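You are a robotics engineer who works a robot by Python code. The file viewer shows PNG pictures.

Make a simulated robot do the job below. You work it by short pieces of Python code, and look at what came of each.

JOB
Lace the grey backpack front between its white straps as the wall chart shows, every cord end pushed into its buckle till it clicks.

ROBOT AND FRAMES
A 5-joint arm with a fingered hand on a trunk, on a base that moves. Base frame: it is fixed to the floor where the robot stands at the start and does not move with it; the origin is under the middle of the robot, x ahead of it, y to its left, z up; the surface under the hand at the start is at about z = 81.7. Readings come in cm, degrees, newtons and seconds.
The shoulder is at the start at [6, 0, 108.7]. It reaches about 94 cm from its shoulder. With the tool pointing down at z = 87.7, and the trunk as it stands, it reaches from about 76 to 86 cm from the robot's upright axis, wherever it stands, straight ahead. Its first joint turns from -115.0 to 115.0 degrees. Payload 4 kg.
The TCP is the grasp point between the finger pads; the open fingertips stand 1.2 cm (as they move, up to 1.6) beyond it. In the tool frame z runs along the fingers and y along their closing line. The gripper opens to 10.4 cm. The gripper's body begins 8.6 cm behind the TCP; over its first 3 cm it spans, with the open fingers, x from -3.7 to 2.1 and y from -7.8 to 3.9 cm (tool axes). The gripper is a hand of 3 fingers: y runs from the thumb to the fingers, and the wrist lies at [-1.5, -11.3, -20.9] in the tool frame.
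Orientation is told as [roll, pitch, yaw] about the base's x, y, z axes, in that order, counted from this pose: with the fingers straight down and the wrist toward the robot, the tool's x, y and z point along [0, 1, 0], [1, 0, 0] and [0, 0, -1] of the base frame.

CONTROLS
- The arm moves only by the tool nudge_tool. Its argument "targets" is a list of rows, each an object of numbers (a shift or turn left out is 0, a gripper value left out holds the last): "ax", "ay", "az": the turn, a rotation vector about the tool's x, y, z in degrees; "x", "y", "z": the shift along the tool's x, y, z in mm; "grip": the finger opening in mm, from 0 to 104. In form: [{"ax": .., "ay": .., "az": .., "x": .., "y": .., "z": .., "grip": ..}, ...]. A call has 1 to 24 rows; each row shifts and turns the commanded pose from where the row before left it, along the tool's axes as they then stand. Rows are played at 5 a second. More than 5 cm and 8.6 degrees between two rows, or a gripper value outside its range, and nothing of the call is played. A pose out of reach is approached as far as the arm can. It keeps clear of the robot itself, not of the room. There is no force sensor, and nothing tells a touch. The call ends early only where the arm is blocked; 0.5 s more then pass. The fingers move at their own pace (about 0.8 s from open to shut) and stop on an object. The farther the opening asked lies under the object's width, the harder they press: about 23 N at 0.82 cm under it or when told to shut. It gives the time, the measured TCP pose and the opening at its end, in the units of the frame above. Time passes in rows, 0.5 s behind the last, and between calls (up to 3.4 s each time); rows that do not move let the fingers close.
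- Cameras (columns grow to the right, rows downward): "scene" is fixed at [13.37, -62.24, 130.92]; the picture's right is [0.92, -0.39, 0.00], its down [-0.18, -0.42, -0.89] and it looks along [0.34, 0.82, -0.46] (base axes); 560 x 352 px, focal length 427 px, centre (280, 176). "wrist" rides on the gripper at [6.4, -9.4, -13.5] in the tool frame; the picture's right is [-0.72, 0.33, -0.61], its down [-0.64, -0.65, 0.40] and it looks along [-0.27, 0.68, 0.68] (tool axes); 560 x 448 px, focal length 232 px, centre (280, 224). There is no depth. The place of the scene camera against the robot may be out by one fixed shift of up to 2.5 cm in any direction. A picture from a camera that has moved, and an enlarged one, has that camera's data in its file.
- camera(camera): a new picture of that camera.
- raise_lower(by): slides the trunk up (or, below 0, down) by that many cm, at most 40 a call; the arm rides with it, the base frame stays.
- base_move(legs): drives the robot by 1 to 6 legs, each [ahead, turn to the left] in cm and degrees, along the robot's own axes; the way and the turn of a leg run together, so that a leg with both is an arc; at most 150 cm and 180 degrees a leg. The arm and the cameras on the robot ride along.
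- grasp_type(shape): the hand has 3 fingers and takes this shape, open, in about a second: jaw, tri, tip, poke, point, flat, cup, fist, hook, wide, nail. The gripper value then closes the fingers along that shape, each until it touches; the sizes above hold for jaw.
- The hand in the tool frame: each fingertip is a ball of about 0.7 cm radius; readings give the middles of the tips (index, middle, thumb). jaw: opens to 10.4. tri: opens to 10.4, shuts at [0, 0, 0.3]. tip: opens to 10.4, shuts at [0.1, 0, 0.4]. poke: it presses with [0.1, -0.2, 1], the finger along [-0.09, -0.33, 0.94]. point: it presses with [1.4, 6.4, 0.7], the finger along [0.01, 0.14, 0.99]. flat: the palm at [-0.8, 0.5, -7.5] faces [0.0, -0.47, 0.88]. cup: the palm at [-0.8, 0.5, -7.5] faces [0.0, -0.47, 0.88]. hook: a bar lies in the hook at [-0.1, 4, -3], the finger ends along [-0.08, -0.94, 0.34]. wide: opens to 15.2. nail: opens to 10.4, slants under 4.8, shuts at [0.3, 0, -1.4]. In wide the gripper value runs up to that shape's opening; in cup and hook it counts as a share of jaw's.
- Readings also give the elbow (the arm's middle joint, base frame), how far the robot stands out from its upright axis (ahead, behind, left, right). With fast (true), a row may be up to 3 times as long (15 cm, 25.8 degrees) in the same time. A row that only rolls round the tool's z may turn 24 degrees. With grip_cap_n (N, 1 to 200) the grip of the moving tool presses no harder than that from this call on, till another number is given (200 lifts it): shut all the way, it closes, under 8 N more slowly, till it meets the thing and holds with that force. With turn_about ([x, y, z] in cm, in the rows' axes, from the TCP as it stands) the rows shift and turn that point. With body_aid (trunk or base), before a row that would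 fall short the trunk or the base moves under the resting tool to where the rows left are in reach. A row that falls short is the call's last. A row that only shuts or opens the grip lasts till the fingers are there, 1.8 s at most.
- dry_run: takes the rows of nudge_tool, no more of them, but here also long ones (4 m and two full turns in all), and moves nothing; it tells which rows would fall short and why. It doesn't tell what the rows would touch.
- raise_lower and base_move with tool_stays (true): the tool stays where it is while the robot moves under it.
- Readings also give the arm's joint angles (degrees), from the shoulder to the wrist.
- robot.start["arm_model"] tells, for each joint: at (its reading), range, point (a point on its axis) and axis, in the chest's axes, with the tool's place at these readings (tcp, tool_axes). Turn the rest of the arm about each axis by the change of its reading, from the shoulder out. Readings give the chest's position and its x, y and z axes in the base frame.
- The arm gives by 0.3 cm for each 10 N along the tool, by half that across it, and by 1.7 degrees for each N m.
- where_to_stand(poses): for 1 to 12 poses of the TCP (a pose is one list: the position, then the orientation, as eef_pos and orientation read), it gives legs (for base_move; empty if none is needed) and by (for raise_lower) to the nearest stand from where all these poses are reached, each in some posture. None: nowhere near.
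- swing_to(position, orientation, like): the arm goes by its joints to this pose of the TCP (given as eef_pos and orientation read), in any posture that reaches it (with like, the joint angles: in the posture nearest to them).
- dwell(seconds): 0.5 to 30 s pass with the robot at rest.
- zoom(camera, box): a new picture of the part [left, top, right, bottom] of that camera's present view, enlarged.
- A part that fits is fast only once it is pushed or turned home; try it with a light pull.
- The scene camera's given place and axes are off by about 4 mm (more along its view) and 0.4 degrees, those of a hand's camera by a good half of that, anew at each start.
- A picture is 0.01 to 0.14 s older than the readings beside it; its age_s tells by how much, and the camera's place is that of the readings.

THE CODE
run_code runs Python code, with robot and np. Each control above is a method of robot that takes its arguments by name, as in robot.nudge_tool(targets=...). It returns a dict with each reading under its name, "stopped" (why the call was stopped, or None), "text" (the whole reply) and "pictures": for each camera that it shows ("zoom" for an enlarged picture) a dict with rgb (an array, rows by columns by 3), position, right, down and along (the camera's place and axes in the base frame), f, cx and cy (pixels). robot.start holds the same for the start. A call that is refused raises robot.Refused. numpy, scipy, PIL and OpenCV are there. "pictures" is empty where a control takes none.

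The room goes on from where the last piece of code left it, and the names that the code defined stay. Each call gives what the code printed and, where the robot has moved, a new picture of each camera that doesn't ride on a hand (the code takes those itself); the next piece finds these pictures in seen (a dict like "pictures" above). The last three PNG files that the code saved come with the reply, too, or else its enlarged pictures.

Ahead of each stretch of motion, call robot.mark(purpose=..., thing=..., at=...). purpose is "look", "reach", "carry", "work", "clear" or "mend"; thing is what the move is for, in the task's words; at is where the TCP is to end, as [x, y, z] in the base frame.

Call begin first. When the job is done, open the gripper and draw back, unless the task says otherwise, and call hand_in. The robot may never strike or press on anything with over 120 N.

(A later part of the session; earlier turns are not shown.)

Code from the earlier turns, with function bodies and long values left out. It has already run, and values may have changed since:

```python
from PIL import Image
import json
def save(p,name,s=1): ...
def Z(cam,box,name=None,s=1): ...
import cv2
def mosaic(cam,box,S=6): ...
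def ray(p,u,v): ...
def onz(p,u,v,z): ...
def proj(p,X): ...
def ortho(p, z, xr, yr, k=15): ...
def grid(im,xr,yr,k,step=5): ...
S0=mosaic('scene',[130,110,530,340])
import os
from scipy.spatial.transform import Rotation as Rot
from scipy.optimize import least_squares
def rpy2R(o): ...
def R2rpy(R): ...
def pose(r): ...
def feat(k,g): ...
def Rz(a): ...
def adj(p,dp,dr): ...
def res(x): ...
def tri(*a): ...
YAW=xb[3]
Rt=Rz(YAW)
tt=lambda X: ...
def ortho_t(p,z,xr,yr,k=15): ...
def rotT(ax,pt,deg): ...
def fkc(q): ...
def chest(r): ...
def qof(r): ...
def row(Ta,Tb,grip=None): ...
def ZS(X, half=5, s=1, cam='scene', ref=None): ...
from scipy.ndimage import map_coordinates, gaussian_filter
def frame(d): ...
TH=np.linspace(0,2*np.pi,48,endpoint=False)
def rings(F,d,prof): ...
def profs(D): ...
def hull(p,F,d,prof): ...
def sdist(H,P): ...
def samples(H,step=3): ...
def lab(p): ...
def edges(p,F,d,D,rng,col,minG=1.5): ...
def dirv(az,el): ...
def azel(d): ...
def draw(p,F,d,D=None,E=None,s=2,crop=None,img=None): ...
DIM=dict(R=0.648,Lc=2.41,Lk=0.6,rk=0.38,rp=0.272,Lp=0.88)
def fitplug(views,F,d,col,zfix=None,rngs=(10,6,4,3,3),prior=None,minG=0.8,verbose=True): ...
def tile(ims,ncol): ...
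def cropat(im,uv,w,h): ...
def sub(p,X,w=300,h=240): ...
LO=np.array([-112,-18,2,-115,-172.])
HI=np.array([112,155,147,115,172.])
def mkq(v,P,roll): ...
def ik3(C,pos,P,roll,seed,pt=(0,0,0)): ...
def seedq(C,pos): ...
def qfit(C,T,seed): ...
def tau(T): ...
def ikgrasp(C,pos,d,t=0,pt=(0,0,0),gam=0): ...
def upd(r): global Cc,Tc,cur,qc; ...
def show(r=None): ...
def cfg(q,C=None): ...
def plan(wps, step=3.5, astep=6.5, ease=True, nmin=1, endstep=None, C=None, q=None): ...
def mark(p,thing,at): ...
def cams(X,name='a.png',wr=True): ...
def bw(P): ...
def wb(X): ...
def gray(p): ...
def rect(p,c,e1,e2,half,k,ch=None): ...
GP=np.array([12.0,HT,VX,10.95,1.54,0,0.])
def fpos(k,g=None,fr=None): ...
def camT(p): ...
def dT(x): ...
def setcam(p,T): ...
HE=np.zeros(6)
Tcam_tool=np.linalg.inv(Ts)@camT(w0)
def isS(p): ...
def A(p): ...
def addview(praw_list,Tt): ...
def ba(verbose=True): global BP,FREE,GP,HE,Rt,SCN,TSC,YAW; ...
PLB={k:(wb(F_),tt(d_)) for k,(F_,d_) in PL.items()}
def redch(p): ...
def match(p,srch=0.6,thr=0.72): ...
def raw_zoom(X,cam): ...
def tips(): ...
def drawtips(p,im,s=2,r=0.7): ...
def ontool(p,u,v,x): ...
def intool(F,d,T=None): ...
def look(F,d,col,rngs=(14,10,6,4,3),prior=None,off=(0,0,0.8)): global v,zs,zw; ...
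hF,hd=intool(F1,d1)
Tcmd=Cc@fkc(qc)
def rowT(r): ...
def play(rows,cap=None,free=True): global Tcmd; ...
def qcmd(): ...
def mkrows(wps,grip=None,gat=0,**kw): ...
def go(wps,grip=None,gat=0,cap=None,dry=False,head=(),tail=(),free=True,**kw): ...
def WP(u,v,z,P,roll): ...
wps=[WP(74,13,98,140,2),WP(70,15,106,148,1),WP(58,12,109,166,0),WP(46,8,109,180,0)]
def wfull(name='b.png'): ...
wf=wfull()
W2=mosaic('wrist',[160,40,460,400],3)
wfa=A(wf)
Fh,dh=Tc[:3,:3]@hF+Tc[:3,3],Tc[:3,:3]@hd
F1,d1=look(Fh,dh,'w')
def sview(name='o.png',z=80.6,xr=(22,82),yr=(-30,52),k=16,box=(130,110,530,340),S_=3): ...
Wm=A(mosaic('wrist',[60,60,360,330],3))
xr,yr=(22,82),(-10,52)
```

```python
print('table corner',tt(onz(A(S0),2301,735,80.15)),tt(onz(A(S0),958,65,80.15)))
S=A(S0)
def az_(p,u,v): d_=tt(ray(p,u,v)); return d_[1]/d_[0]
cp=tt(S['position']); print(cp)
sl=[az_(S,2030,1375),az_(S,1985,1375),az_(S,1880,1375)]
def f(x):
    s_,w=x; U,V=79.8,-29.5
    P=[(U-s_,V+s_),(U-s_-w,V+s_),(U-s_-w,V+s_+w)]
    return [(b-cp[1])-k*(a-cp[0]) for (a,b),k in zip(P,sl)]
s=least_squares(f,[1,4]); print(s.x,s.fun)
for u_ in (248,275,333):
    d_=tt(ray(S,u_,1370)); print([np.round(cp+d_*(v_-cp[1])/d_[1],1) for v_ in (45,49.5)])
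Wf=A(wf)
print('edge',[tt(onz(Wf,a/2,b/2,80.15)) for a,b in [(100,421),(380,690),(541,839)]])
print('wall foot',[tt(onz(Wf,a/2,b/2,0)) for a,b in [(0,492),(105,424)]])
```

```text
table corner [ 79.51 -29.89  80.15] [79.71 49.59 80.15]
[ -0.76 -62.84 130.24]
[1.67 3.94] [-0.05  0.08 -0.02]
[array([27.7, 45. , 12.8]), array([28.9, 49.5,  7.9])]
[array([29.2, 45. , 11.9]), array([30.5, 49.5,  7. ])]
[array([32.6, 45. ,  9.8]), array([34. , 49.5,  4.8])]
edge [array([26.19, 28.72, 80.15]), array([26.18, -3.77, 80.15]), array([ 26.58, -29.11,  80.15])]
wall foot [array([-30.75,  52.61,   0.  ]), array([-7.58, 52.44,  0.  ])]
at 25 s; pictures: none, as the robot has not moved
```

```python
def basepose():
    p=tt(Cc[:3,3]); h=np.degrees(np.arctan2(Cc[1,0],Cc[0,0]))-YAW; return p[0],p[1],h
print(basepose())
mark('reach','white cord, right end',Rt@[33.5,22.3,81])
r=upd(robot.base_move(legs=[[-7.2,0],[0,101.9],[7.5,0]],tool_stays=True)); print(r['text']); print(basepose()); show()
Tcmd=Cc@fkc(qc)
```

```text
(np.float64(0.044822152124954454), np.float64(-0.02984919896559105), np.float64(-11.860120832190612))
time_s: 43.2
eef_pos: [43.42, 17.36, 109.02]
orientation: [0.0, 37.1, 22.7]
finger_gap: 0.0
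shape: tip
fingertips: [[0.26, 0.2, 0.41], [-0.94, -0.24, -5.91], [-0.12, -0.76, 0.29]]
joint angles: [95.9, 32.3, 0.0, 68.3, 0.0, 79.6, -18.5]
elbow: [11.57, 14.9, 135.44]
trunk travel left (down, up): [-60.0, 39.0]
robot x, y, heading: [-8.25, 7.32, 100.3]
stands out: [28.6, 28.6, 32.6, 61.6]
chest position: [-8.35, 7.36, 108.73]
chest axes: [[-0.1741, 0.9847, -0.0003], [-0.9847, -0.1741, 0.0001], [0.0, 0.0003, 1.0]]
(np.float64(-6.659096659613096), np.float64(8.918998356201762), np.float64(88.1664470397581))
t 43.2 tcp(t) [ 46.06   8.07 109.02] rpy [0.0, 37.1, 22.7] gap 0.0 q [ 95.9  32.3  68.3  79.6 -18.5] stop None
at 43 s; pictures: scene
```

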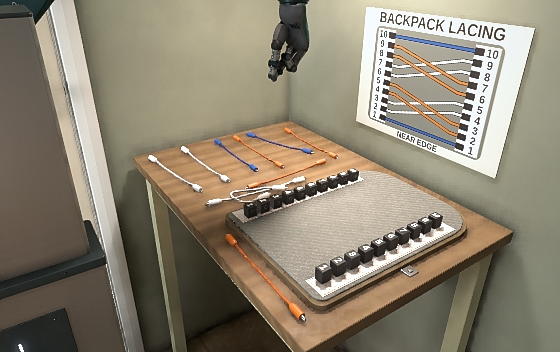

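```python
S=A(S0)
def replug(k,views=None,z=None):
    F_,d_=bw(PLB[k][0]),Rt@PLB[k][1]
    vs=views or [sub(S,F_-d_,160,120),sub(Wm,F_-d_,120,120)]
    F_,d_,EE=fitplug(vs,F_,d_,k[0],zfix=z,rngs=(6,4,3,2),verbose=False); PLB[k]=(wb(F_),tt(d_)); print(k,tt(F_),np.round(azel(tt(d_)),1),[[len(e) for e in E] for E in EE]); return F_,d_
for k in ('w1R','w2R','b1R','omidR','b2R','ofarR','olenN','wlenN'): replug(k)
F,d=bw(PLB['w1R'][0]),Rt@PLB['w1R'][1]; d[2]=0; d/=np.linalg.norm(d); G=F-1.4*d
q,e=ikgrasp(Cc,G+[0,0,4],d,t=0,pt=(0.3,0,-0.6)); print(q,e); hov=cfg(q)
r=upd(robot.grasp_type(shape='nail')); print(r['fingertips'],r['finger_gap'])
r=go([hov],grip=23,step=4)
zs=raw_zoom(G+[0,0,3.5],'scene'); zw=raw_zoom(G+[0,0,3],'wrist'); v=[A(zs),A(zw)]
Image.fromarray(drawtips(v[0],draw(v[0],F,d))).save('a.png')
Image.fromarray(drawtips(v[1],draw(v[1],F,d))).save('b.png')
```

```text
w1R [33.56 20.96 80.64] [-81.6  -0.1] [[36, 6], [33, 6]]
w2R [41.21 21.55 80.63] [-86.4  -0.3] [[37, 4], [36, 8]]
b1R [50.16 23.02 80.62] [-90.   -0.5] [[22, 4], [34, 4]]
omidR [56.95 20.83 80.58] [-89.1   0.1] [[19, 5], [25, 4]]
b2R [69.03 23.82 80.63] [-69.9  -0.3] [[28, 5], [30, 3]]
ofarR [72.83 17.55 80.67] [-92.4   1.7] [[18, 1], [29, 4]]
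olenN [43.58 15.78 80.59] [-175.3    0.7] [[20, 8], [26, 6]]
wlenN [32.32 14.17 80.67] [175.2  -0.1] [[25, 13], [32, 9]]
[ 80.12  23.22 142.6  -22.84  -0.49] 6.096079457771391e-14
[[-0.02, 5.28, 0.42], [-0.89, -0.39, -5.04], [-0.05, -5.47, 0.34]] 9.64
t 46.6 tcp(t) [33.49 21.8  83.92] rpy [-0.5, 0.2, 20.5] gap 2.31 q [ 80.3  23.1 142.6 -22.5  -0.8] stop None
  rows 10 meas-cmd(t) [ 0.09 -0.24 -0.12] rot [ 0.2  -0.21  0.  ] tips [0.18, 1.91, -1.36] [0.22, -1.95, -1.51]
at 47 s; pictures: scene, a.png, b.png
```

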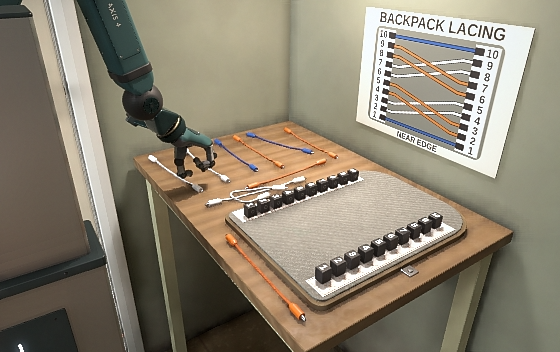

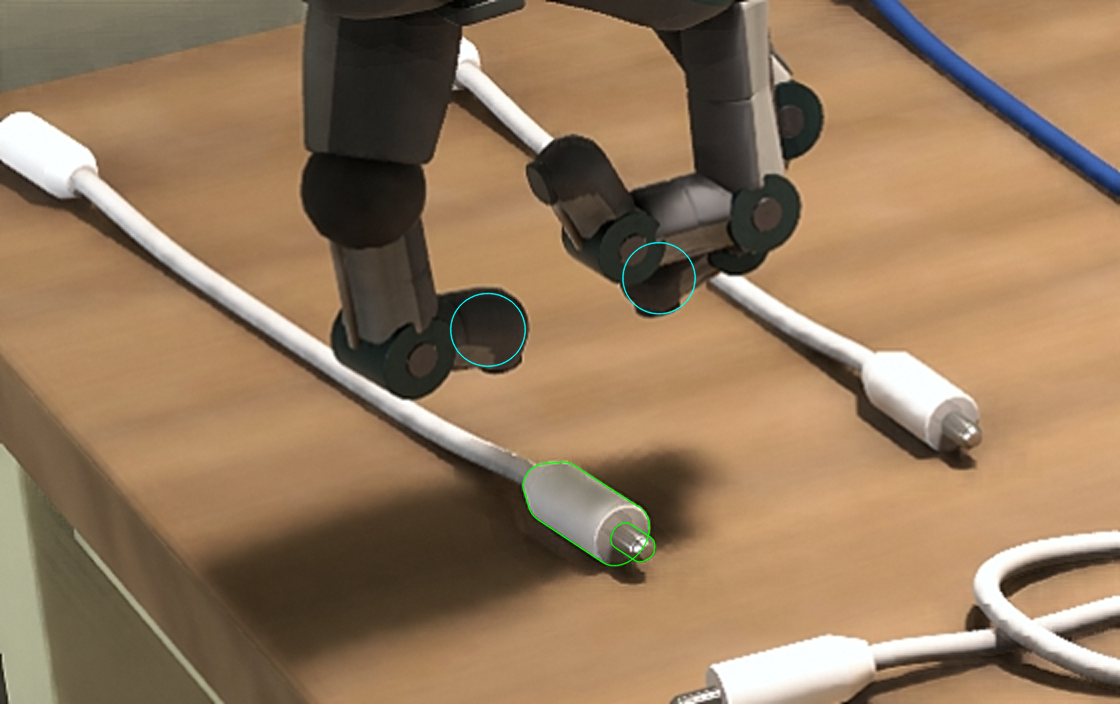

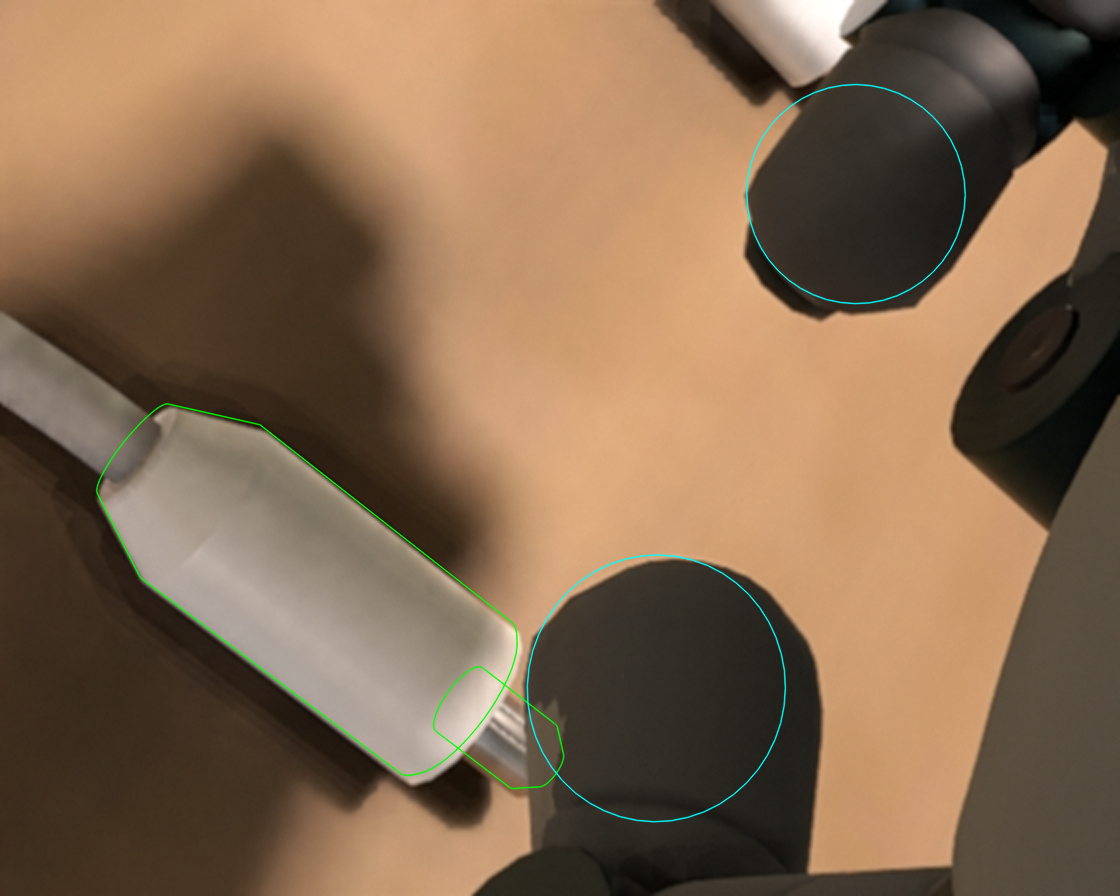

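```python
pz_=A(zs)
for nm,uv,x in [('th IP',(422,358),-0.6),('idx DIP',(738,245),-0.6),('idx PIP',(795,118),-0.3),('mid PIP',(765,213),-2.0),('th nail',(500,372),0.0)]:
    print(nm,ontool(pz_,uv[0]/2,uv[1]/2,x))
fs=sorted(os.listdir('pics')); print([f for f in fs if 'zoom' not in f])
im=cv2.resize(wf['rgb'][210:320,210:330],None,fx=8,fy=8,interpolation=cv2.INTER_CUBIC)
im=np.clip((im/255.)**0.6*255,0,255).astype(np.uint8)
Image.fromarray(im).save('a.png')
```

```text
th IP [-0.6  -3.87 -1.86]
idx DIP [-0.6   3.29 -1.91]
idx PIP [-0.3   5.03 -4.02]
mid PIP [-2.    3.06 -3.16]
th nail [ 0.   -1.91 -0.67]
['000_scene.json', '000_scene.png', '000_wrist.json', '000_wrist.png', '001_scene.json', '001_scene.png', '004_wrist.json', '004_wrist.png', '008_scene.json', '008_scene.png', '034_wrist.json', '034_wrist.png', '050_scene.json', '050_scene.png', '060_scene.json', '060_scene.png', '068_scene.json', '068_scene.png', '071_wrist.json', '071_wrist.png', '074_scene.json', '074_scene.png', '075_wrist.json', '075_wrist.png', '087_scene.json', '087_scene.png', '091_scene.json', '091_scene.png', '095_scene.json', '095_scene.png', '099_scene.json', '099_scene.png', '104_scene.json', '104_scene.png', '107_wrist.json', '107_wrist.png', '108_scene.json', '108_scene.png', '109_wrist.json', '109_wrist.png', '119_scene.json', '119_scene.png', '129_wrist.json', '129_wrist.png', '136_scene.json', '136_scene.png', '142_scene.json', '142_scene.png']
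at 47 s; pictures: a.png
```

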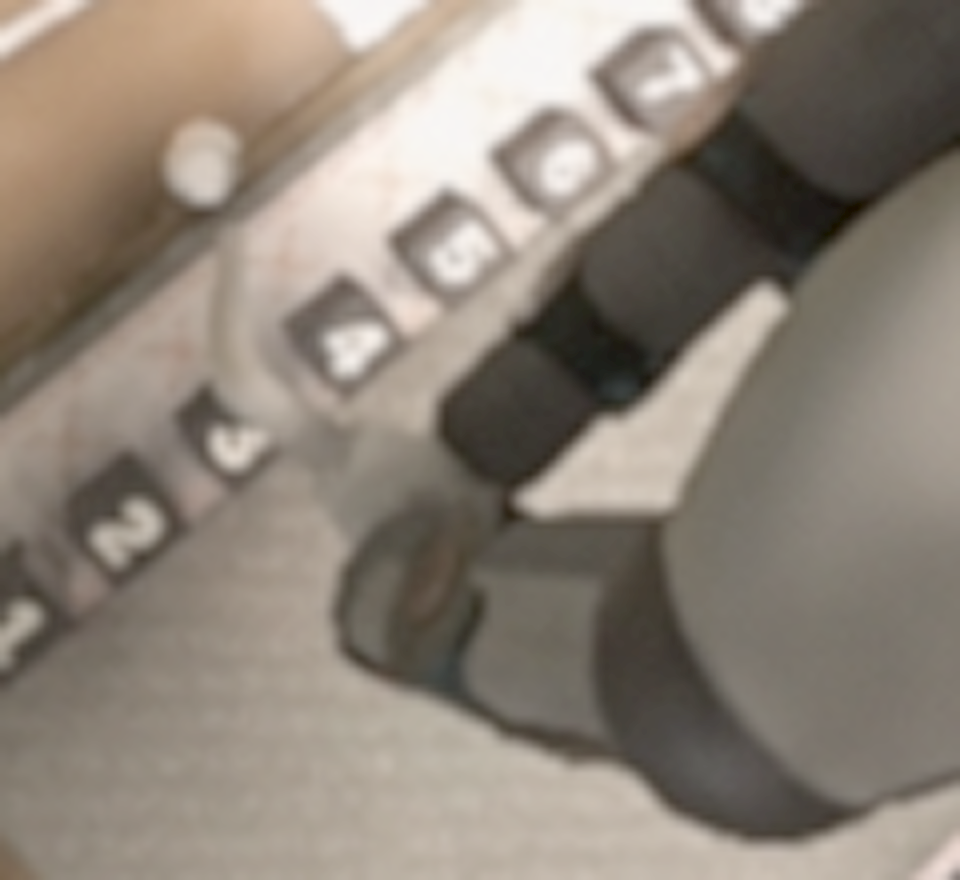

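```python
ims=[]
for f_ in fs:
    if not f_.endswith('.json') or 'scene' in f_: continue
    n_=int(f_[:3])
    if not (88<=n_<=118): continue
    j=json.load(open('pics/'+f_)); 
    if n_==109: print(j)
    if j['position'][1]<-60: continue
    im=np.array(Image.open('pics/'+f_.replace('.json','.png')).convert('RGB'))
    k=231.5*6/j['f']; M=np.array([[k,0,(280-222)*6-k*j['cx']+0.5*k-0.5],[0,k,(224-240)*6-k*j['cy']+0.5*k-0.5]])
    o=cv2.warpAffine(im,M,(480,400),flags=cv2.INTER_CUBIC)
    if (o.sum(-1)>0).mean()<0.2: continue
    o=np.clip((o/255.)**0.7*255,0,255).astype(np.uint8)
    o[::50,::3]=(0,255,0); o[::3,::50]=(0,255,0)
    cv2.putText(o,f_,(5,20),0,0.6,(255,255,0),2); ims.append(o)
Image.fromarray(tile(ims,3)).save('a.png')
```

```text
{'position': [41.43, 23.62, 125.6], 'right': [0.8609, -0.4161, 0.2928], 'down': [-0.4539, -0.888, 0.0727], 'along': [0.2297, -0.1956, -0.9535], 'f': 231.5, 'cx': 280.0, 'cy': 224.0, 'age_s': 0.027}
at 47 s; pictures: a.png
```

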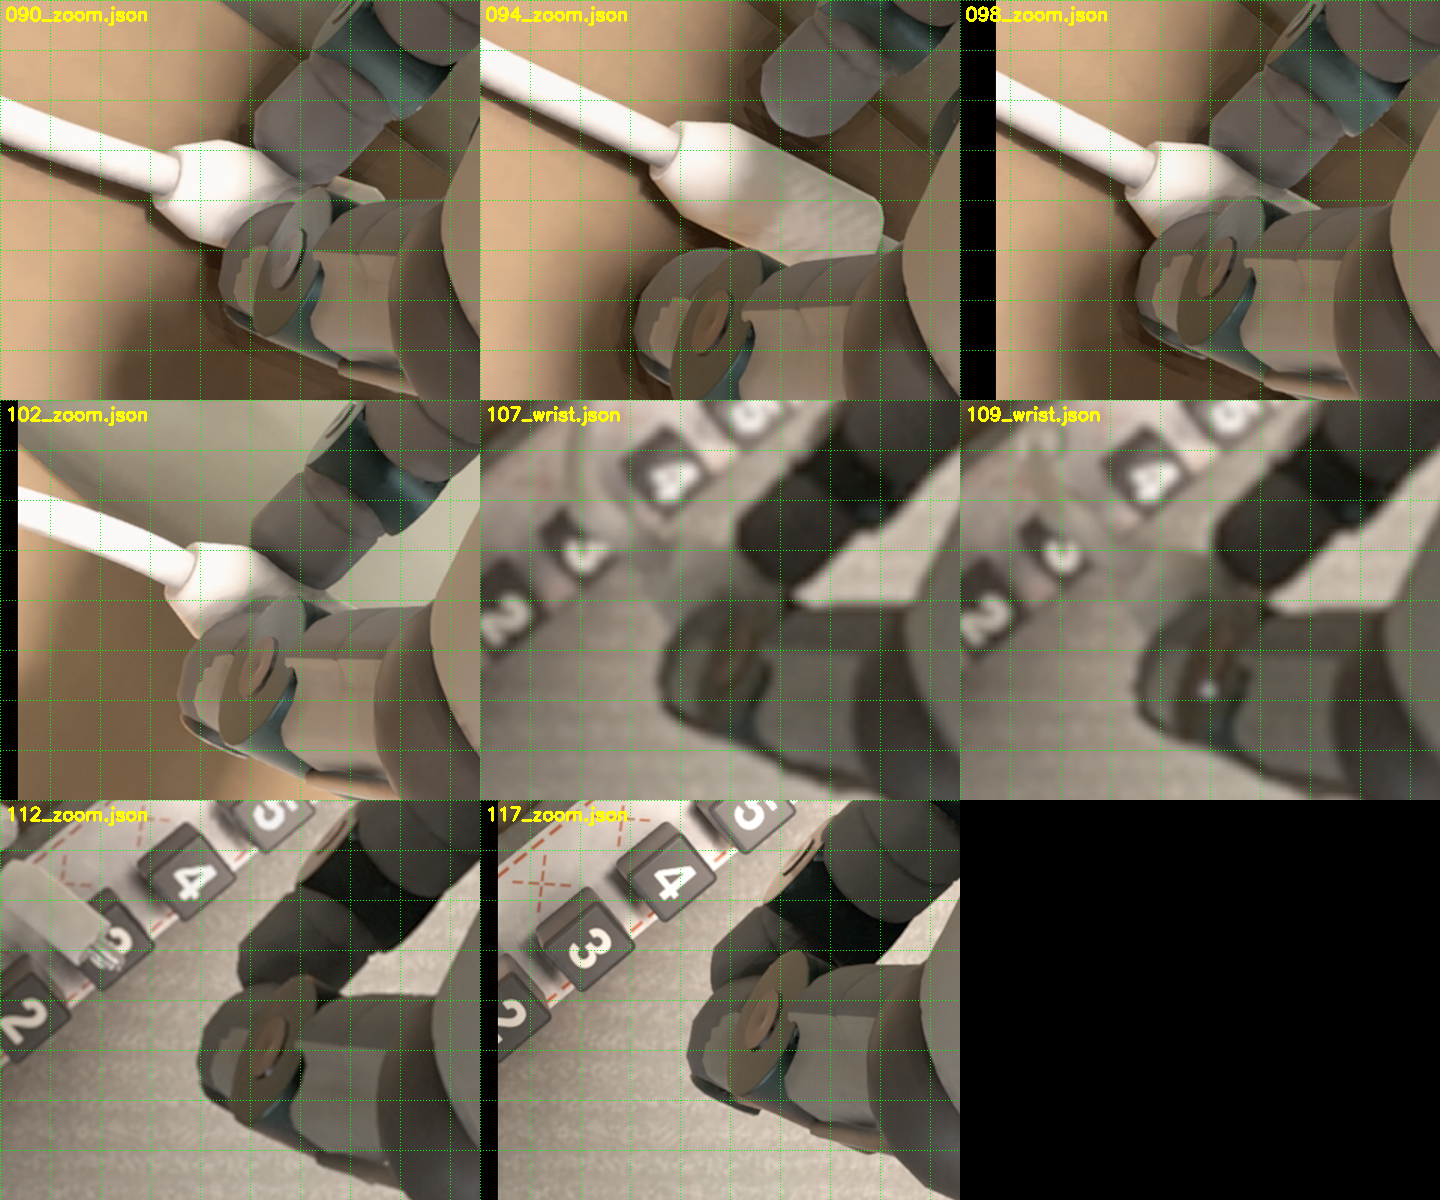

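```python
r=upd(robot.grasp_type(shape='jaw')); print(r['fingertips'],r['finger_gap'])
G=F-1.45*d
q,e=ikgrasp(Cc,G+[0,0,1.5],d,t=0,pt=(-0.25,0,0.4)); hov=cfg(q)
r=go([hov],grip=20,nmin=5,step=1); print(r['fingertips'])
def drawtips(p,im,s=2,r=0.7):
    for t in tips():
        d_,a,b=frame(t-p['position']); P=t+r*(np.outer(np.cos(TH),a)+np.outer(np.sin(TH),b))
        cv2.polylines(im,[np.round((proj(p,P)*s-0.5)*8).astype(np.int32)],True,(0,255,255),1,cv2.LINE_AA,3)
    return im
F1,d1=look(F,d,'w',off=(0,0,2))
print([tt(t) for t in tips()])
```

```text
[[0.58, 5.28, 0.43], [-1.08, 5.05, 0.31], [0.15, -5.77, 0.18]] 9.36
t 50.3 tcp(t) [33.23 22.66 82.58] rpy [0.4, 0.2, 20.2] gap 2.79 q [ 79.2  26.1 142.2 -25.1   0.7] stop None
  rows 5 meas-cmd(t) [-0.08  0.03  0.04] rot [ 0.2  -0.02  0.11] tips [0.57, 2.01, 0.37] [-0.04, -2.03, 0.31]
[[0.57, 2.01, 0.37], [-1.14, 2.06, 0.37], [-0.04, -2.03, 0.31]]
n [[15, 5], [107, 11]] rms 0.45
F [33.22 20.89 80.86] azel [-83.8   3. ] in tool (array([-0.27, -0.2 ,  1.8 ]), array([-1.  , -0.04, -0.06]))
[array([35.13, 23.52, 82.21]), array([35.43, 21.84, 82.19]), array([31.22, 22.33, 82.28])]
at 50 s; pictures: scene, a.png, b.png
```

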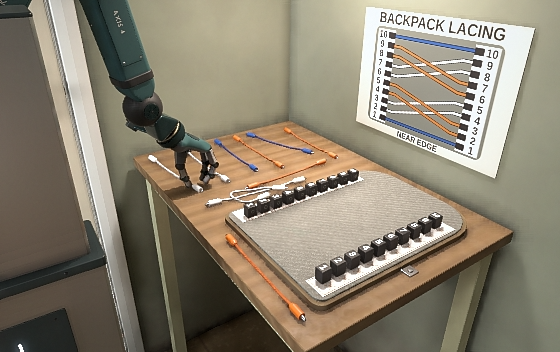

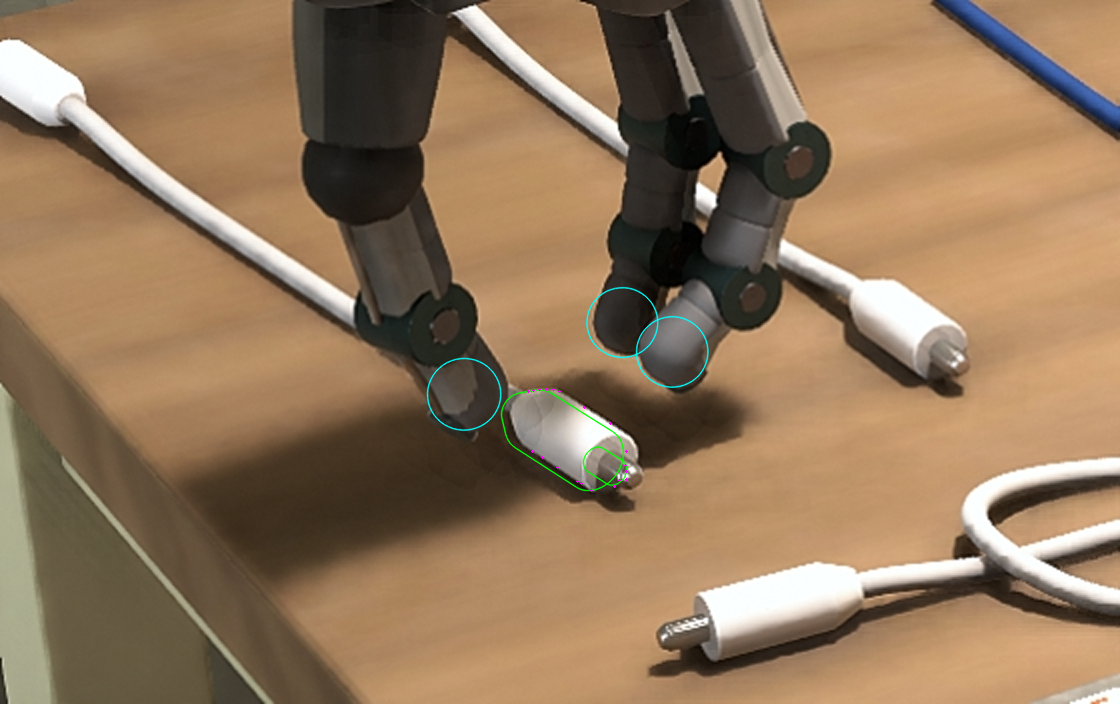

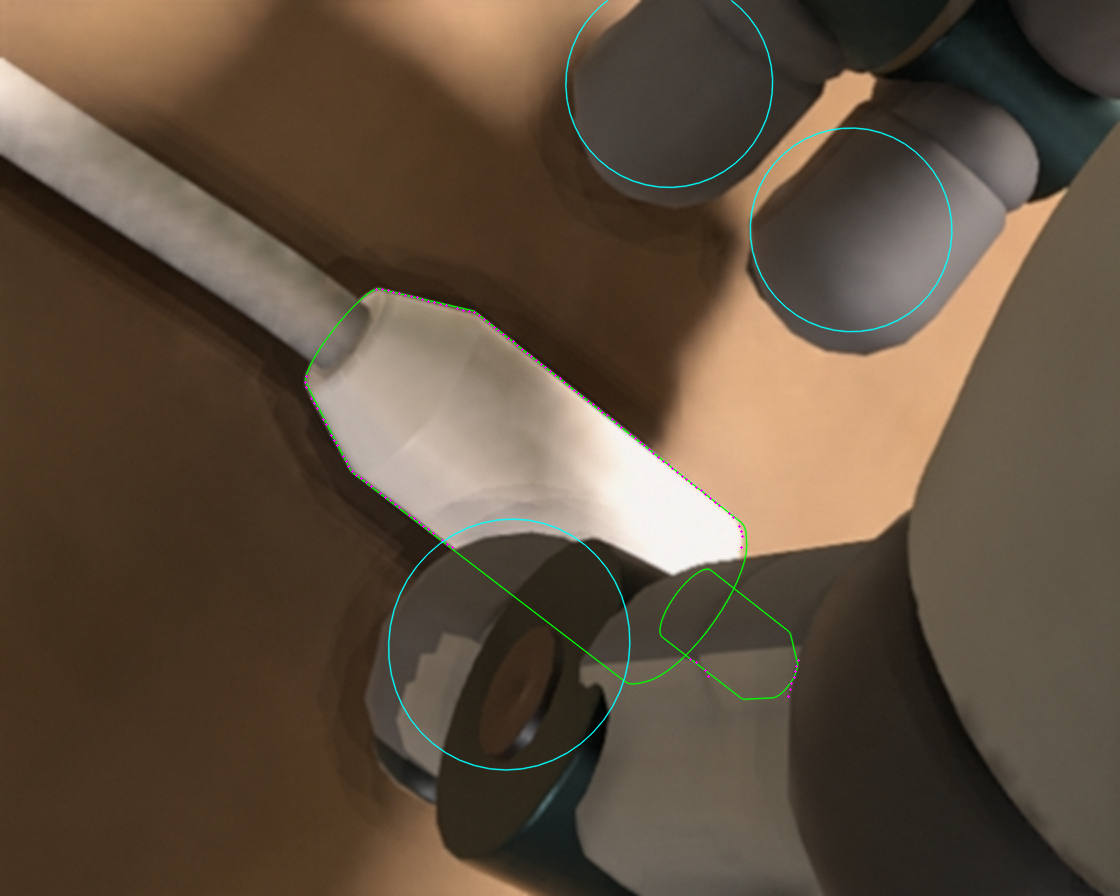

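```python
def shiftcam(p,s):
    q=dict(p); q['position']=p['position']+s; return q
def fit2(vs,vw,F,d,col,s0=None,sig=0.08,rngs=(8,5,3,3),prior=None,minG=0.6,sp=0.3):
    # vs scene views, vw wrist views; s = true hand position minus reading
    for p in vs+vw: lab(p)
    x=np.r_[F,azel(d),np.zeros(3) if s0 is None else s0]; x0=x.copy()
    for rng in rngs:
        ks=[1.0]*len(vs)+[2.2]*len(vw)
        cam=lambda x: vs+[shiftcam(p,x[5:8]) for p in vw]
        EE=[edges(p,x[:3],dirv(*x[3:5]),DIM,rng*k*(1 if rng>3 else 1/np.sqrt(k)),col,minG) for p,k in zip(cam(x),ks)]
        def f(x):
            o=[]; d=dirv(*x[3:5])
            for p,E,k in zip(cam(x),EE,ks):
                for j,(pr,e) in enumerate(zip(profs(DIM),E)):
                    if len(e):
                        c=rng/5*np.sqrt(k); r_=sdist(hull(p,x[:3],d,pr),e); o+=list(np.sign(r_)*c*np.sqrt(np.log1p((r_/c)**2))/(0.7*k)*(0.7 if j else 1))
            ex=list((x[:5]-x0[:5])/[sp,sp,sp,12,12])+list((x[5:8]-x0[5:8])/sig)
            if prior is not None: ex+=list(prior(x[:3],d,x[5:8]))
            return np.r_[o,ex]
        s=least_squares(f,x,x_scale=[.1,.1,.1,2,2,.1,.1,.1]); x=s.x
    sd=np.sqrt(np.diag(np.linalg.inv(s.jac.T@s.jac)))
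    print('n',[[len(e) for e in E] for E in EE],'sd',sd)
    return x[:3],dirv(*x[3:5]),x[5:8],EE,cam(x)
def report(F1,d1,s_,EE,cs,g=1.45):
    T=Tc.copy(); T[:3,3]+=s_
    hF,hd=intool(F1,d1,T)
    print('F',tt(F1),'azel',np.round(azel(tt(d1)),1),'shift(t)',tt(s_),'| tool F',hF,'mid',hF-g*hd,'d',hd.round(3))
    ims=[]
    for p,E in zip(cs,EE):
        im=draw(p,F1,d1,E=E); im=(255*(im/255.)**0.8).astype(np.uint8)
        ims.append(cropat(im,proj(p,F1-1.2*d1)*2,760,700))
    Image.fromarray(tile(ims,2)).save('a.png')
    return hF,hd,T
out=fit2([A(zs)],[A(zw)],F,d,'w'); hF,hd,Tt=report(*out)
```

```text
n [[38, 5], [115, 6]] sd [0.02 0.07 0.04 0.39 0.55 0.03 0.07 0.05]
F [33.51 20.85 80.71] azel [-81.5  -0.3] shift(t) [ 0.17 -0.04  0.03] | tool F [-1.79 -0.14  1.89] mid [-0.34 -0.14  1.9 ] d [-1.  0. -0.]
at 50 s; pictures: a.png
```

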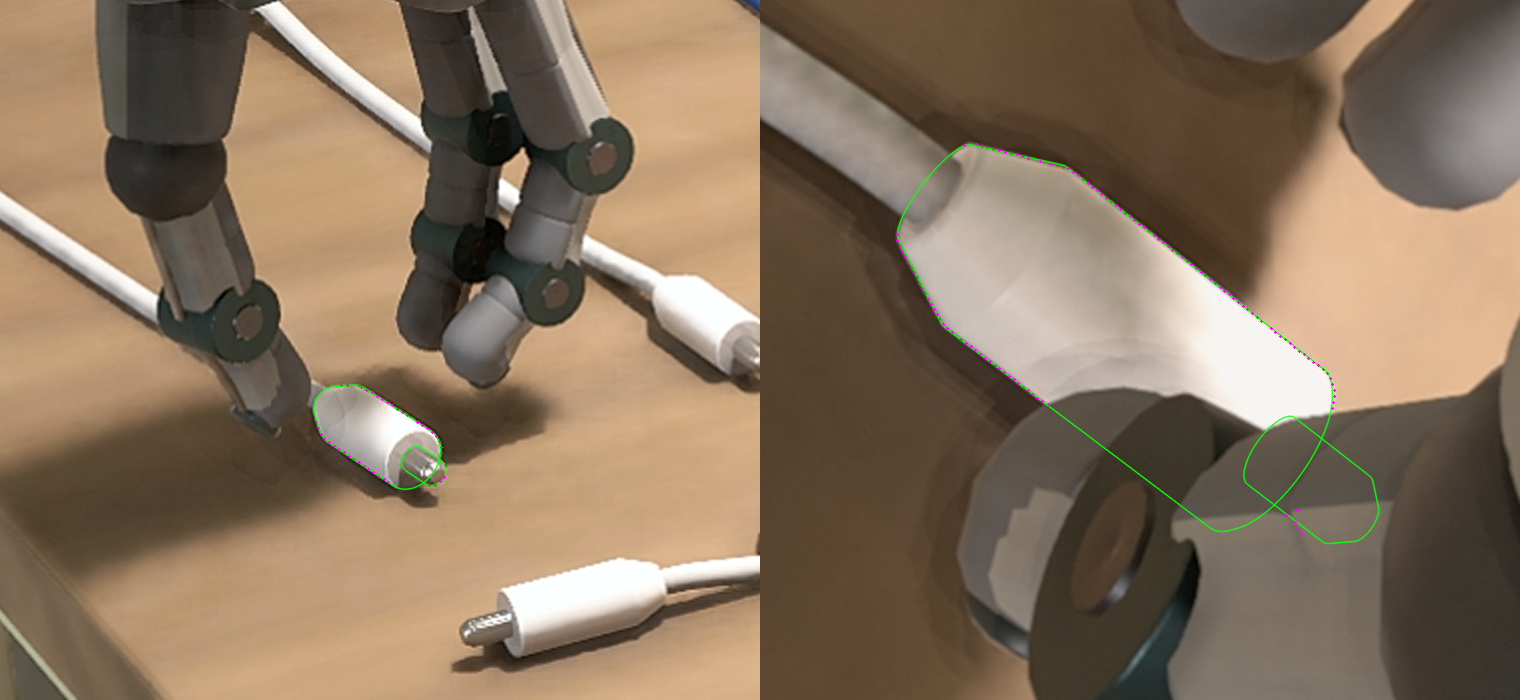

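```python
def rel(dw):
    c=cfg(qcmd()); c[:3]+=dw; return c
g1=rel(Tc[:3,:3]@np.array([0.02,-0.1,1.28]))
mark('reach','white cord, right end',g1)
r=go([g1],nmin=3,step=1,tail=[dict(grip=0)],cap=5,free=False)
def look2(F,d,col,off=(0,0,0.8),**k):
    global zs,zw,out
    zw=raw_zoom(F-1.2*d,'wrist'); zs=raw_zoom(F-1.2*d+off,'scene')
    out=fit2([A(zs)],[A(zw)],F,d,col,**k); return report(*out)
hF,hd,Tt=look2(F,d,'w')
```

```text
t 52.5 tcp(t) [33.18 22.85 81.44] rpy [0.6, 0.2, 20.3] gap 0.92 q [ 79.1  28.8 141.9 -27.5   0.8] stop None
  rows 4 meas-cmd(t) [0.01 0.19 0.17] rot [0.16 0.18 0.04] tips [0.66, 1.09, 0.43] [0.04, -1.41, 0.35]
n [[19, 5], [68, 4]] sd [0.02 0.08 0.04 1.09 1.61 0.05 0.07 0.06]
F [33.24 20.96 80.61] azel [-84.8   0.6] shift(t) [-0.04  0.   -0.03] | tool F [-1.89 -0.17  0.78] mid [-0.44 -0.09  0.81] d [-1.   -0.06 -0.02]
at 52 s; pictures: scene, a.png
```

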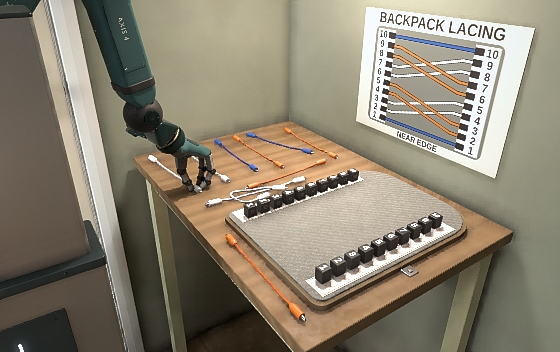

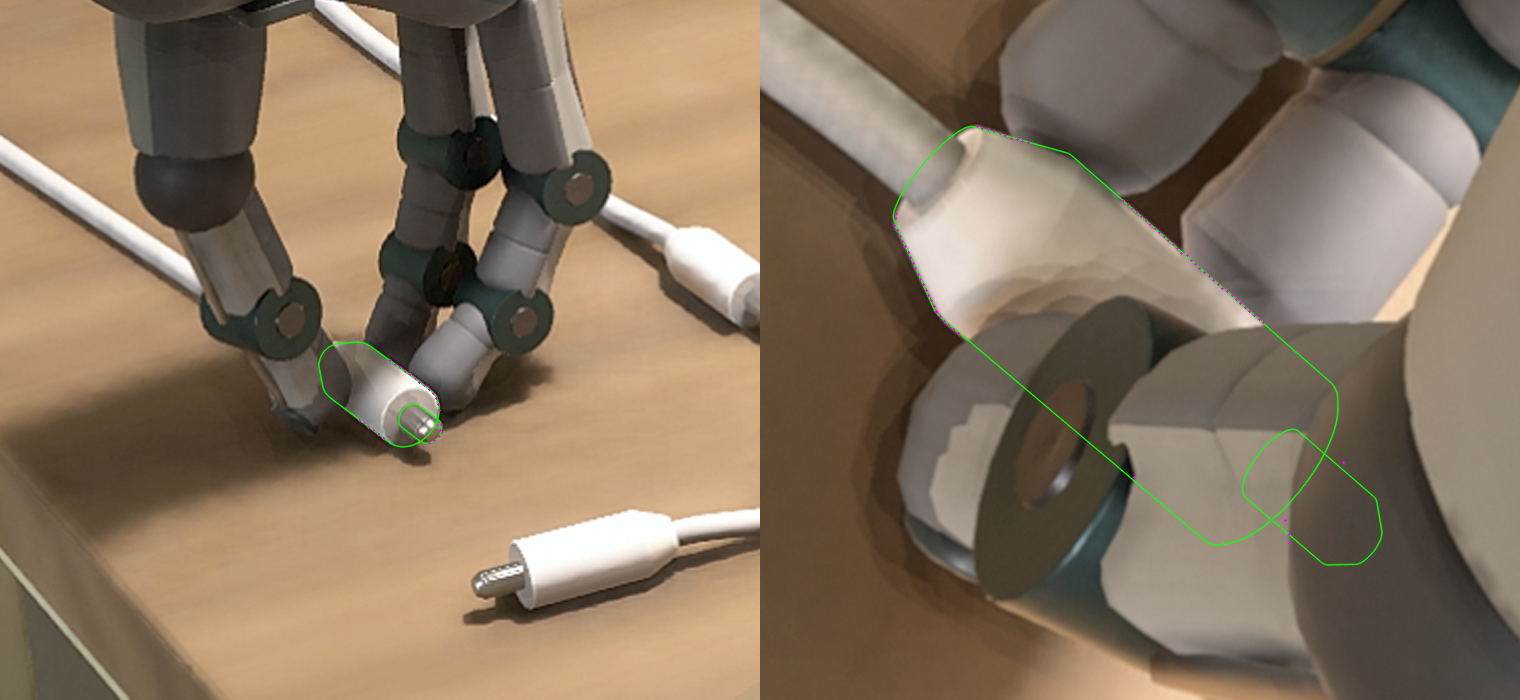

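```python
BOX=[215,232,308,306]
def wz(): return Z('wrist',BOX)
def inhand(p,hF,hd,col):
    q=setcam(p,Tcam_tool@dT(HE)); lab(q); return q
z0=wz()
w1=rel(Rt@[0,0.2,1.2]); w2=rel(Rt@[0.5,1.0,5])
mark('carry','white cord',w2)
r=go([w1,w2],step=1.5)
z1=wz(); r=upd(robot.dwell(seconds=4)); show(); z2=wz()
def cmp(ps,name='b.png'):
    ims=[]
    for p in ps:
        o=(255*(p['rgb']/255.)**0.8).astype(np.uint8); o[::50,::3]=(0,255,0); o[::3,::50]=(0,255,0); ims.append(o)
    Image.fromarray(tile(ims,3)).save(name)
cmp([z0,z1,z2])
def fithand(p,hF,hd,col):
    q=setcam(p,Tcam_tool@dT(HE))
    pr=lambda F,d,s:[((F-1.45*d)[1]-(hF-1.45*hd)[1])/0.02,(d[2]-hd[2])/0.03]
    F_,d_,s_,EE,cs=fit2([],[q],hF,hd,col,sig=1e-3,prior=pr); print('hand',F_,'mid',F_-1.45*d_,d_.round(3)); return F_,d_
for p in (z0,z1,z2): fithand(p,hF,hd,'w')
```

```text
t 53.9 tcp(t) [33.48 23.73 86.31] rpy [0.7, 0.0, 21.4] gap 0.75 q [ 77.8  18.9 142.1 -17.8   1. ] stop None
  rows 5 meas-cmd(t) [-0.2   0.07  0.04] rot [-0.04  0.27  0.21] tips [0.68, 1.02, 0.39] [0.04, -1.23, 0.25]
t 57.9 tcp(t) [33.48 23.74 86.29] rpy [0.7, 0.0, 21.4] gap 0.89 q [ 77.8  19.  142.  -17.9   1. ] stop None
n [[66, 1]] sd [0.02 0.03 0.05 1.13 1.64 0.   0.   0.  ]
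hand [-1.86 -0.17  0.95] mid [-0.41 -0.09  0.98] [-1.   -0.05 -0.02]
n [[26, 2]] sd [0.02 0.04 0.05 1.13 1.57 0.   0.   0.  ]
hand [-2.09 -0.04  1.04] mid [-0.64 -0.09  1.09] [-1.    0.04 -0.03]
n [[37, 4]] sd [0.02 0.04 0.05 1.17 1.66 0.   0.   0.  ]
hand [-2.   -0.16  1.07] mid [-0.55 -0.09  1.1 ] [-1.   -0.04 -0.02]
at 58 s; pictures: scene, b.png
```

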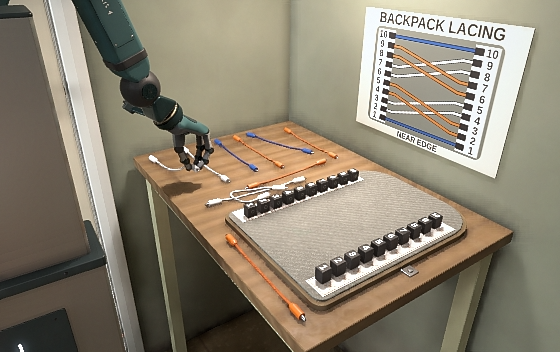

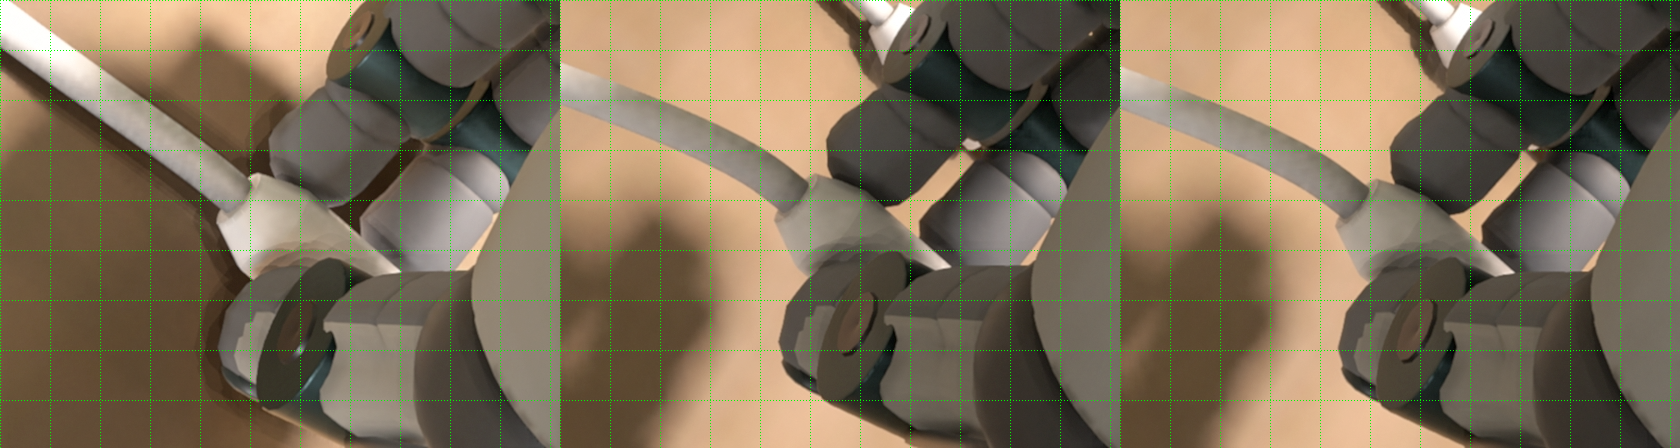

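```python
z3=wz(); z4=wz()
for p in (z0,z1,z2,z3,z4): print(p['cx'],p['cy'],p['f'],p['position'],p['along'].round(4)*100,p['age_s'])
def shiftof(a,b,box):
    l,t,r_,b_=box; A_=gaussian_filter(gray(a),1); B_=gaussian_filter(gray(b),1)
    g=lambda x:np.hypot(*np.gradient(x)).astype(np.float32)
    M=cv2.matchTemplate(g(B_)[max(t-15,0):b_+15,max(l-15,0):r_+15],g(A_)[t:b_,l:r_],cv2.TM_CCOEFF_NORMED); j,i=np.unravel_index(M.argmax(),M.shape); return (int(i-min(15,l)),int(j-min(15,t)),round(float(M.max()),2))
for b in (z0,z2,z3,z4):
    print([shiftof(z1,b,bx) for bx in [(205,160,290,240),(255,85,330,170),(230,280,340,400),(440,260,500,400),(480,120,545,230),(270,15,350,60)]])
cmp([z2,z3,z4])
```

```text
391.4 -47.0 1393.8 [16.74 31.78 95.  ] [ 73.18  -1.09 -68.14] 0.046
391.4 -47.0 1393.8 [16.82 32.59 99.94] [ 72.95   0.52 -68.39] 0.027
391.4 -47.0 1393.8 [16.81 32.6  99.92] [ 72.95   0.53 -68.39] 0.022
391.4 -47.0 1393.8 [16.81 32.6  99.92] [ 72.95   0.53 -68.39] 0.022
391.4 -47.0 1393.8 [16.81 32.6  99.92] [ 72.95   0.53 -68.39] 0.022
[(3, -1, 0.63), (3, -1, 0.78), (-1, 7, 0.56), (1, 5, 0.93), (3, -3, 0.94), (4, -3, 0.65)]
[(3, 7, 0.88), (4, 7, 0.94), (-1, 7, 0.97), (0, 6, 0.98), (2, 0, 0.96), (4, 6, 0.82)]
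[(3, 7, 0.88), (4, 7, 0.94), (-1, 7, 0.97), (0, 6, 0.98), (2, 0, 0.96), (4, 6, 0.83)]
[(3, 7, 0.88), (4, 7, 0.94), (-1, 7, 0.97), (0, 6, 0.98), (2, 0, 0.96), (4, 6, 0.83)]
at 58 s; pictures: b.png
```

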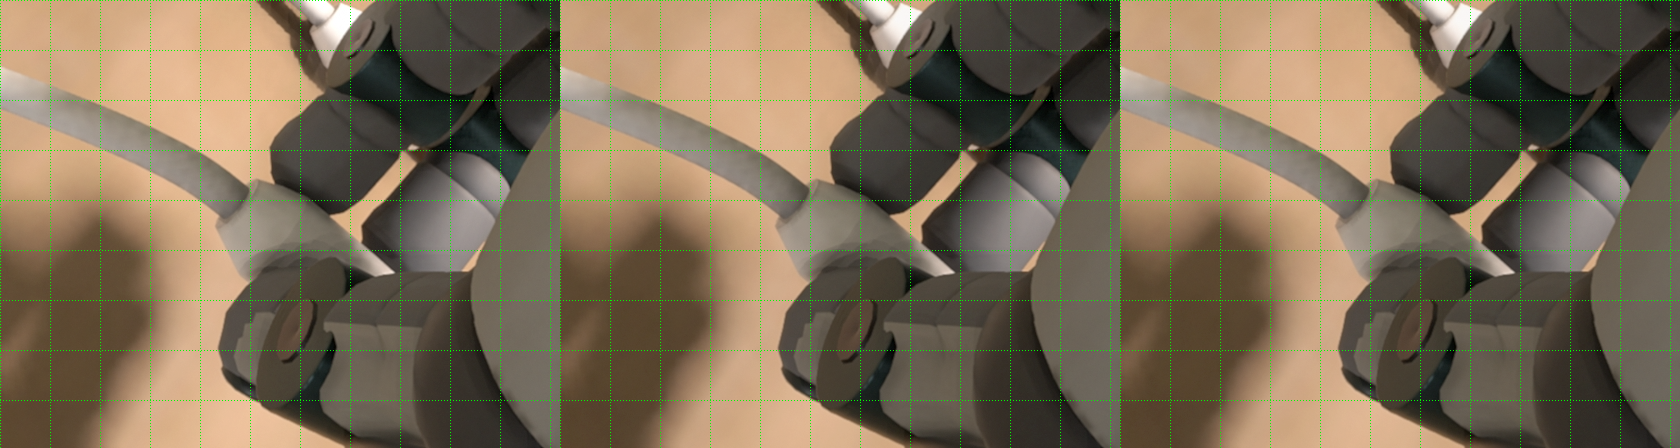

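```python
hF=np.array([-1.86,-0.24,0.85]); hd=np.array([-1,-0.05,-0.02]); hd/=np.linalg.norm(hd)
def hole(s_,i): return bw([(i-5.5)*3.2+0.0,s_*11.0,GP[4]]),Rt@np.array([0,s_,0.])
def ikplug(C,F,d,hF,hd,t=0,wt=0.25,seed=None):
    def f(q):
        T=C@fkc(q); return np.r_[(T[:3,3]+T[:3,:3]@hF-F)*100,np.degrees(np.cross(T[:3,:3]@hd,d)),(tau(T)-t)*wt]
    s=least_squares(f,seedq(C,F) if seed is None else seed,bounds=(LO,HI)); T=C@fkc(s.x)
    return s.x,np.degrees(np.arccos(np.clip((T[:3,:3]@hd)@d,-1,1))),tau(T),np.linalg.norm(s.fun[:3])/100
def chest_at(v_,u_=-7,h=90):
    C=np.eye(4); C[:3,:3]=Rz(h+YAW); C[:3,3]=Rt@[u_,v_,Cc[2,3]]; return C
def station(F,d,hF,hd,t=0):
    vs=np.arange(-40,14,1.0); o=[]
    for v_ in vs:
        q,m,ta,e=ikplug(chest_at(v_),F,d,hF,hd,t,wt=5); o.append(m+100*e)
    return vs[int(np.argmin(o))],np.min(o)
def rail(vt):
    global Tcmd
    u_,v_,h=basepose(); L=vt-v_
    ths=np.linspace(-5,5,101); uf=u_+L*np.cos(np.radians(h+ths/2)); cost=((uf+7.1)/0.5)**2+((h+ths-90)/1.2)**2
    th=float(ths[np.argmin(cost)]); Cold=Cc.copy()
    r=upd(robot.base_move(legs=[[round(float(L),1),round(th,1)]])); Tcmd=Cc@np.linalg.inv(Cold)@Tcmd
    print('base',np.round(basepose(),2),'asked',round(vt,1),round(th,1),'meas-cmd',tt(Tc[:3,3]-Tcmd[:3,3])); show()
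    Tcmd=Cc@fkc(qfit(Cc,Tcmd,qc)[0]); Tcmd[:3,3]+=0.4*(Tc[:3,3]-Tcmd[:3,3]); return r
H,dH=hole(-1,5); print(tt(H))
vst,m=station(H-0.6*dH,dH,hF,hd); print(vst,m)
vst=-27.0
dv=vst-basepose()[1]
wps=[WP(35,27,96,143,0),WP(42,-5.5-dv,108.5,143,0)]
mark('carry','white cord, to right buckle 5',H-1.9*dH)
r=go(wps,step=3.5)
r=rail(vst)
z5=wz(); print([shiftof(z2,z5,bx) for bx in [(205,160,290,240),(255,85,330,170),(230,280,340,400)]]); cmp([z2,z5])
save(Z('scene',[230,70,400,290]),'c.png',2)
```

```text
[ 49.55 -19.78  83.34]
Traceback (most recent call last):
  File "code36", line 25, in <module>
    vst,m=station(H-0.6*dH,dH,hF,hd); print(vst,m)
          ~~~~~~~^^^^^^^^^^^^^^^^^^^
  File "code36", line 14, in station
    q,m,ta,e=ikplug(chest_at(v_),F,d,hF,hd,t,wt=5); o.append(m+100*e)
             ~~~~~~^^^^^^^^^^^^^^^^^^^^^^^^^^^^^^^
  File "code36", line 7, in ikplug
    s=least_squares(f,seedq(C,F) if seed is None else seed,bounds=(LO,HI)); T=C@fkc(s.x)
ValueError: Initial guess is outside of provided bounds
at 58 s; pictures: none, as the robot has not moved
```

```python
def seedq(C,pos):
    l=np.linalg.inv(C)@np.r_[pos,1]; return np.clip(np.array([-np.degrees(np.arctan2(l[1],l[0]-6)),40,90,13,0.]),LO+1,HI-1)
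def station(F,d,hF,hd,t=0):
    from scipy.optimize import minimize_scalar
    def c(v_):
        q,m,ta,e=ikplug(chest_at(v_),F,d,hF,hd,t,wt=5); return m+100*e
    v0=tt(F)[1]-6
    s=minimize_scalar(c,bounds=(v0-22,v0+18),method='bounded',options=dict(xatol=0.2)); return s.x,s.fun
vst,m=station(H-0.6*dH,dH,hF,hd); print(vst,m)
vst=-27.0
dv=vst-basepose()[1]
wps=[WP(35,27,96,143,0),WP(42,-5.5-dv,108.5,143,0)]
mark('carry','white cord, to right buckle 5',H-1.9*dH)
r=go(wps,step=3.5)
r=rail(vst)
z5=wz(); print([shiftof(z2,z5,bx) for bx in [(205,160,290,240),(255,85,330,170),(230,280,340,400)]]); cmp([z2,z5])
save(Z('scene',[230,70,400,290]),'c.png',2)
```

```text
-29.27202015763632 0.015315906136115269
t 60.1 tcp(t) [ 42.09  30.28 108.6 ] rpy [-0.1, 0.0, 27.7] gap 0.85 q [ 72.3   4.3 112.5  26.3   0. ] stop None
  rows 9 meas-cmd(t) [0.09 0.   0.1 ] rot [-0.01 -0.1   0.21] tips [0.51, 0.89, 0.42] [0.01, -1.4, 0.26]
base [ -7.22 -27.49  90.22] asked -27.0 2.0 meas-cmd [0.14 0.05 0.08]
t 63.2 tcp(t) [ 40.79  -4.21 108.63] rpy [0.0, 0.0, 29.7] gap 0.84 q [ 72.3   4.3 112.6  26.2   0. ] stop None
[(-1, 2, 0.55), (-1, -1, 0.92), (3, -2, 0.82)]
at 65 s; pictures: scene, b.png, c.png
```

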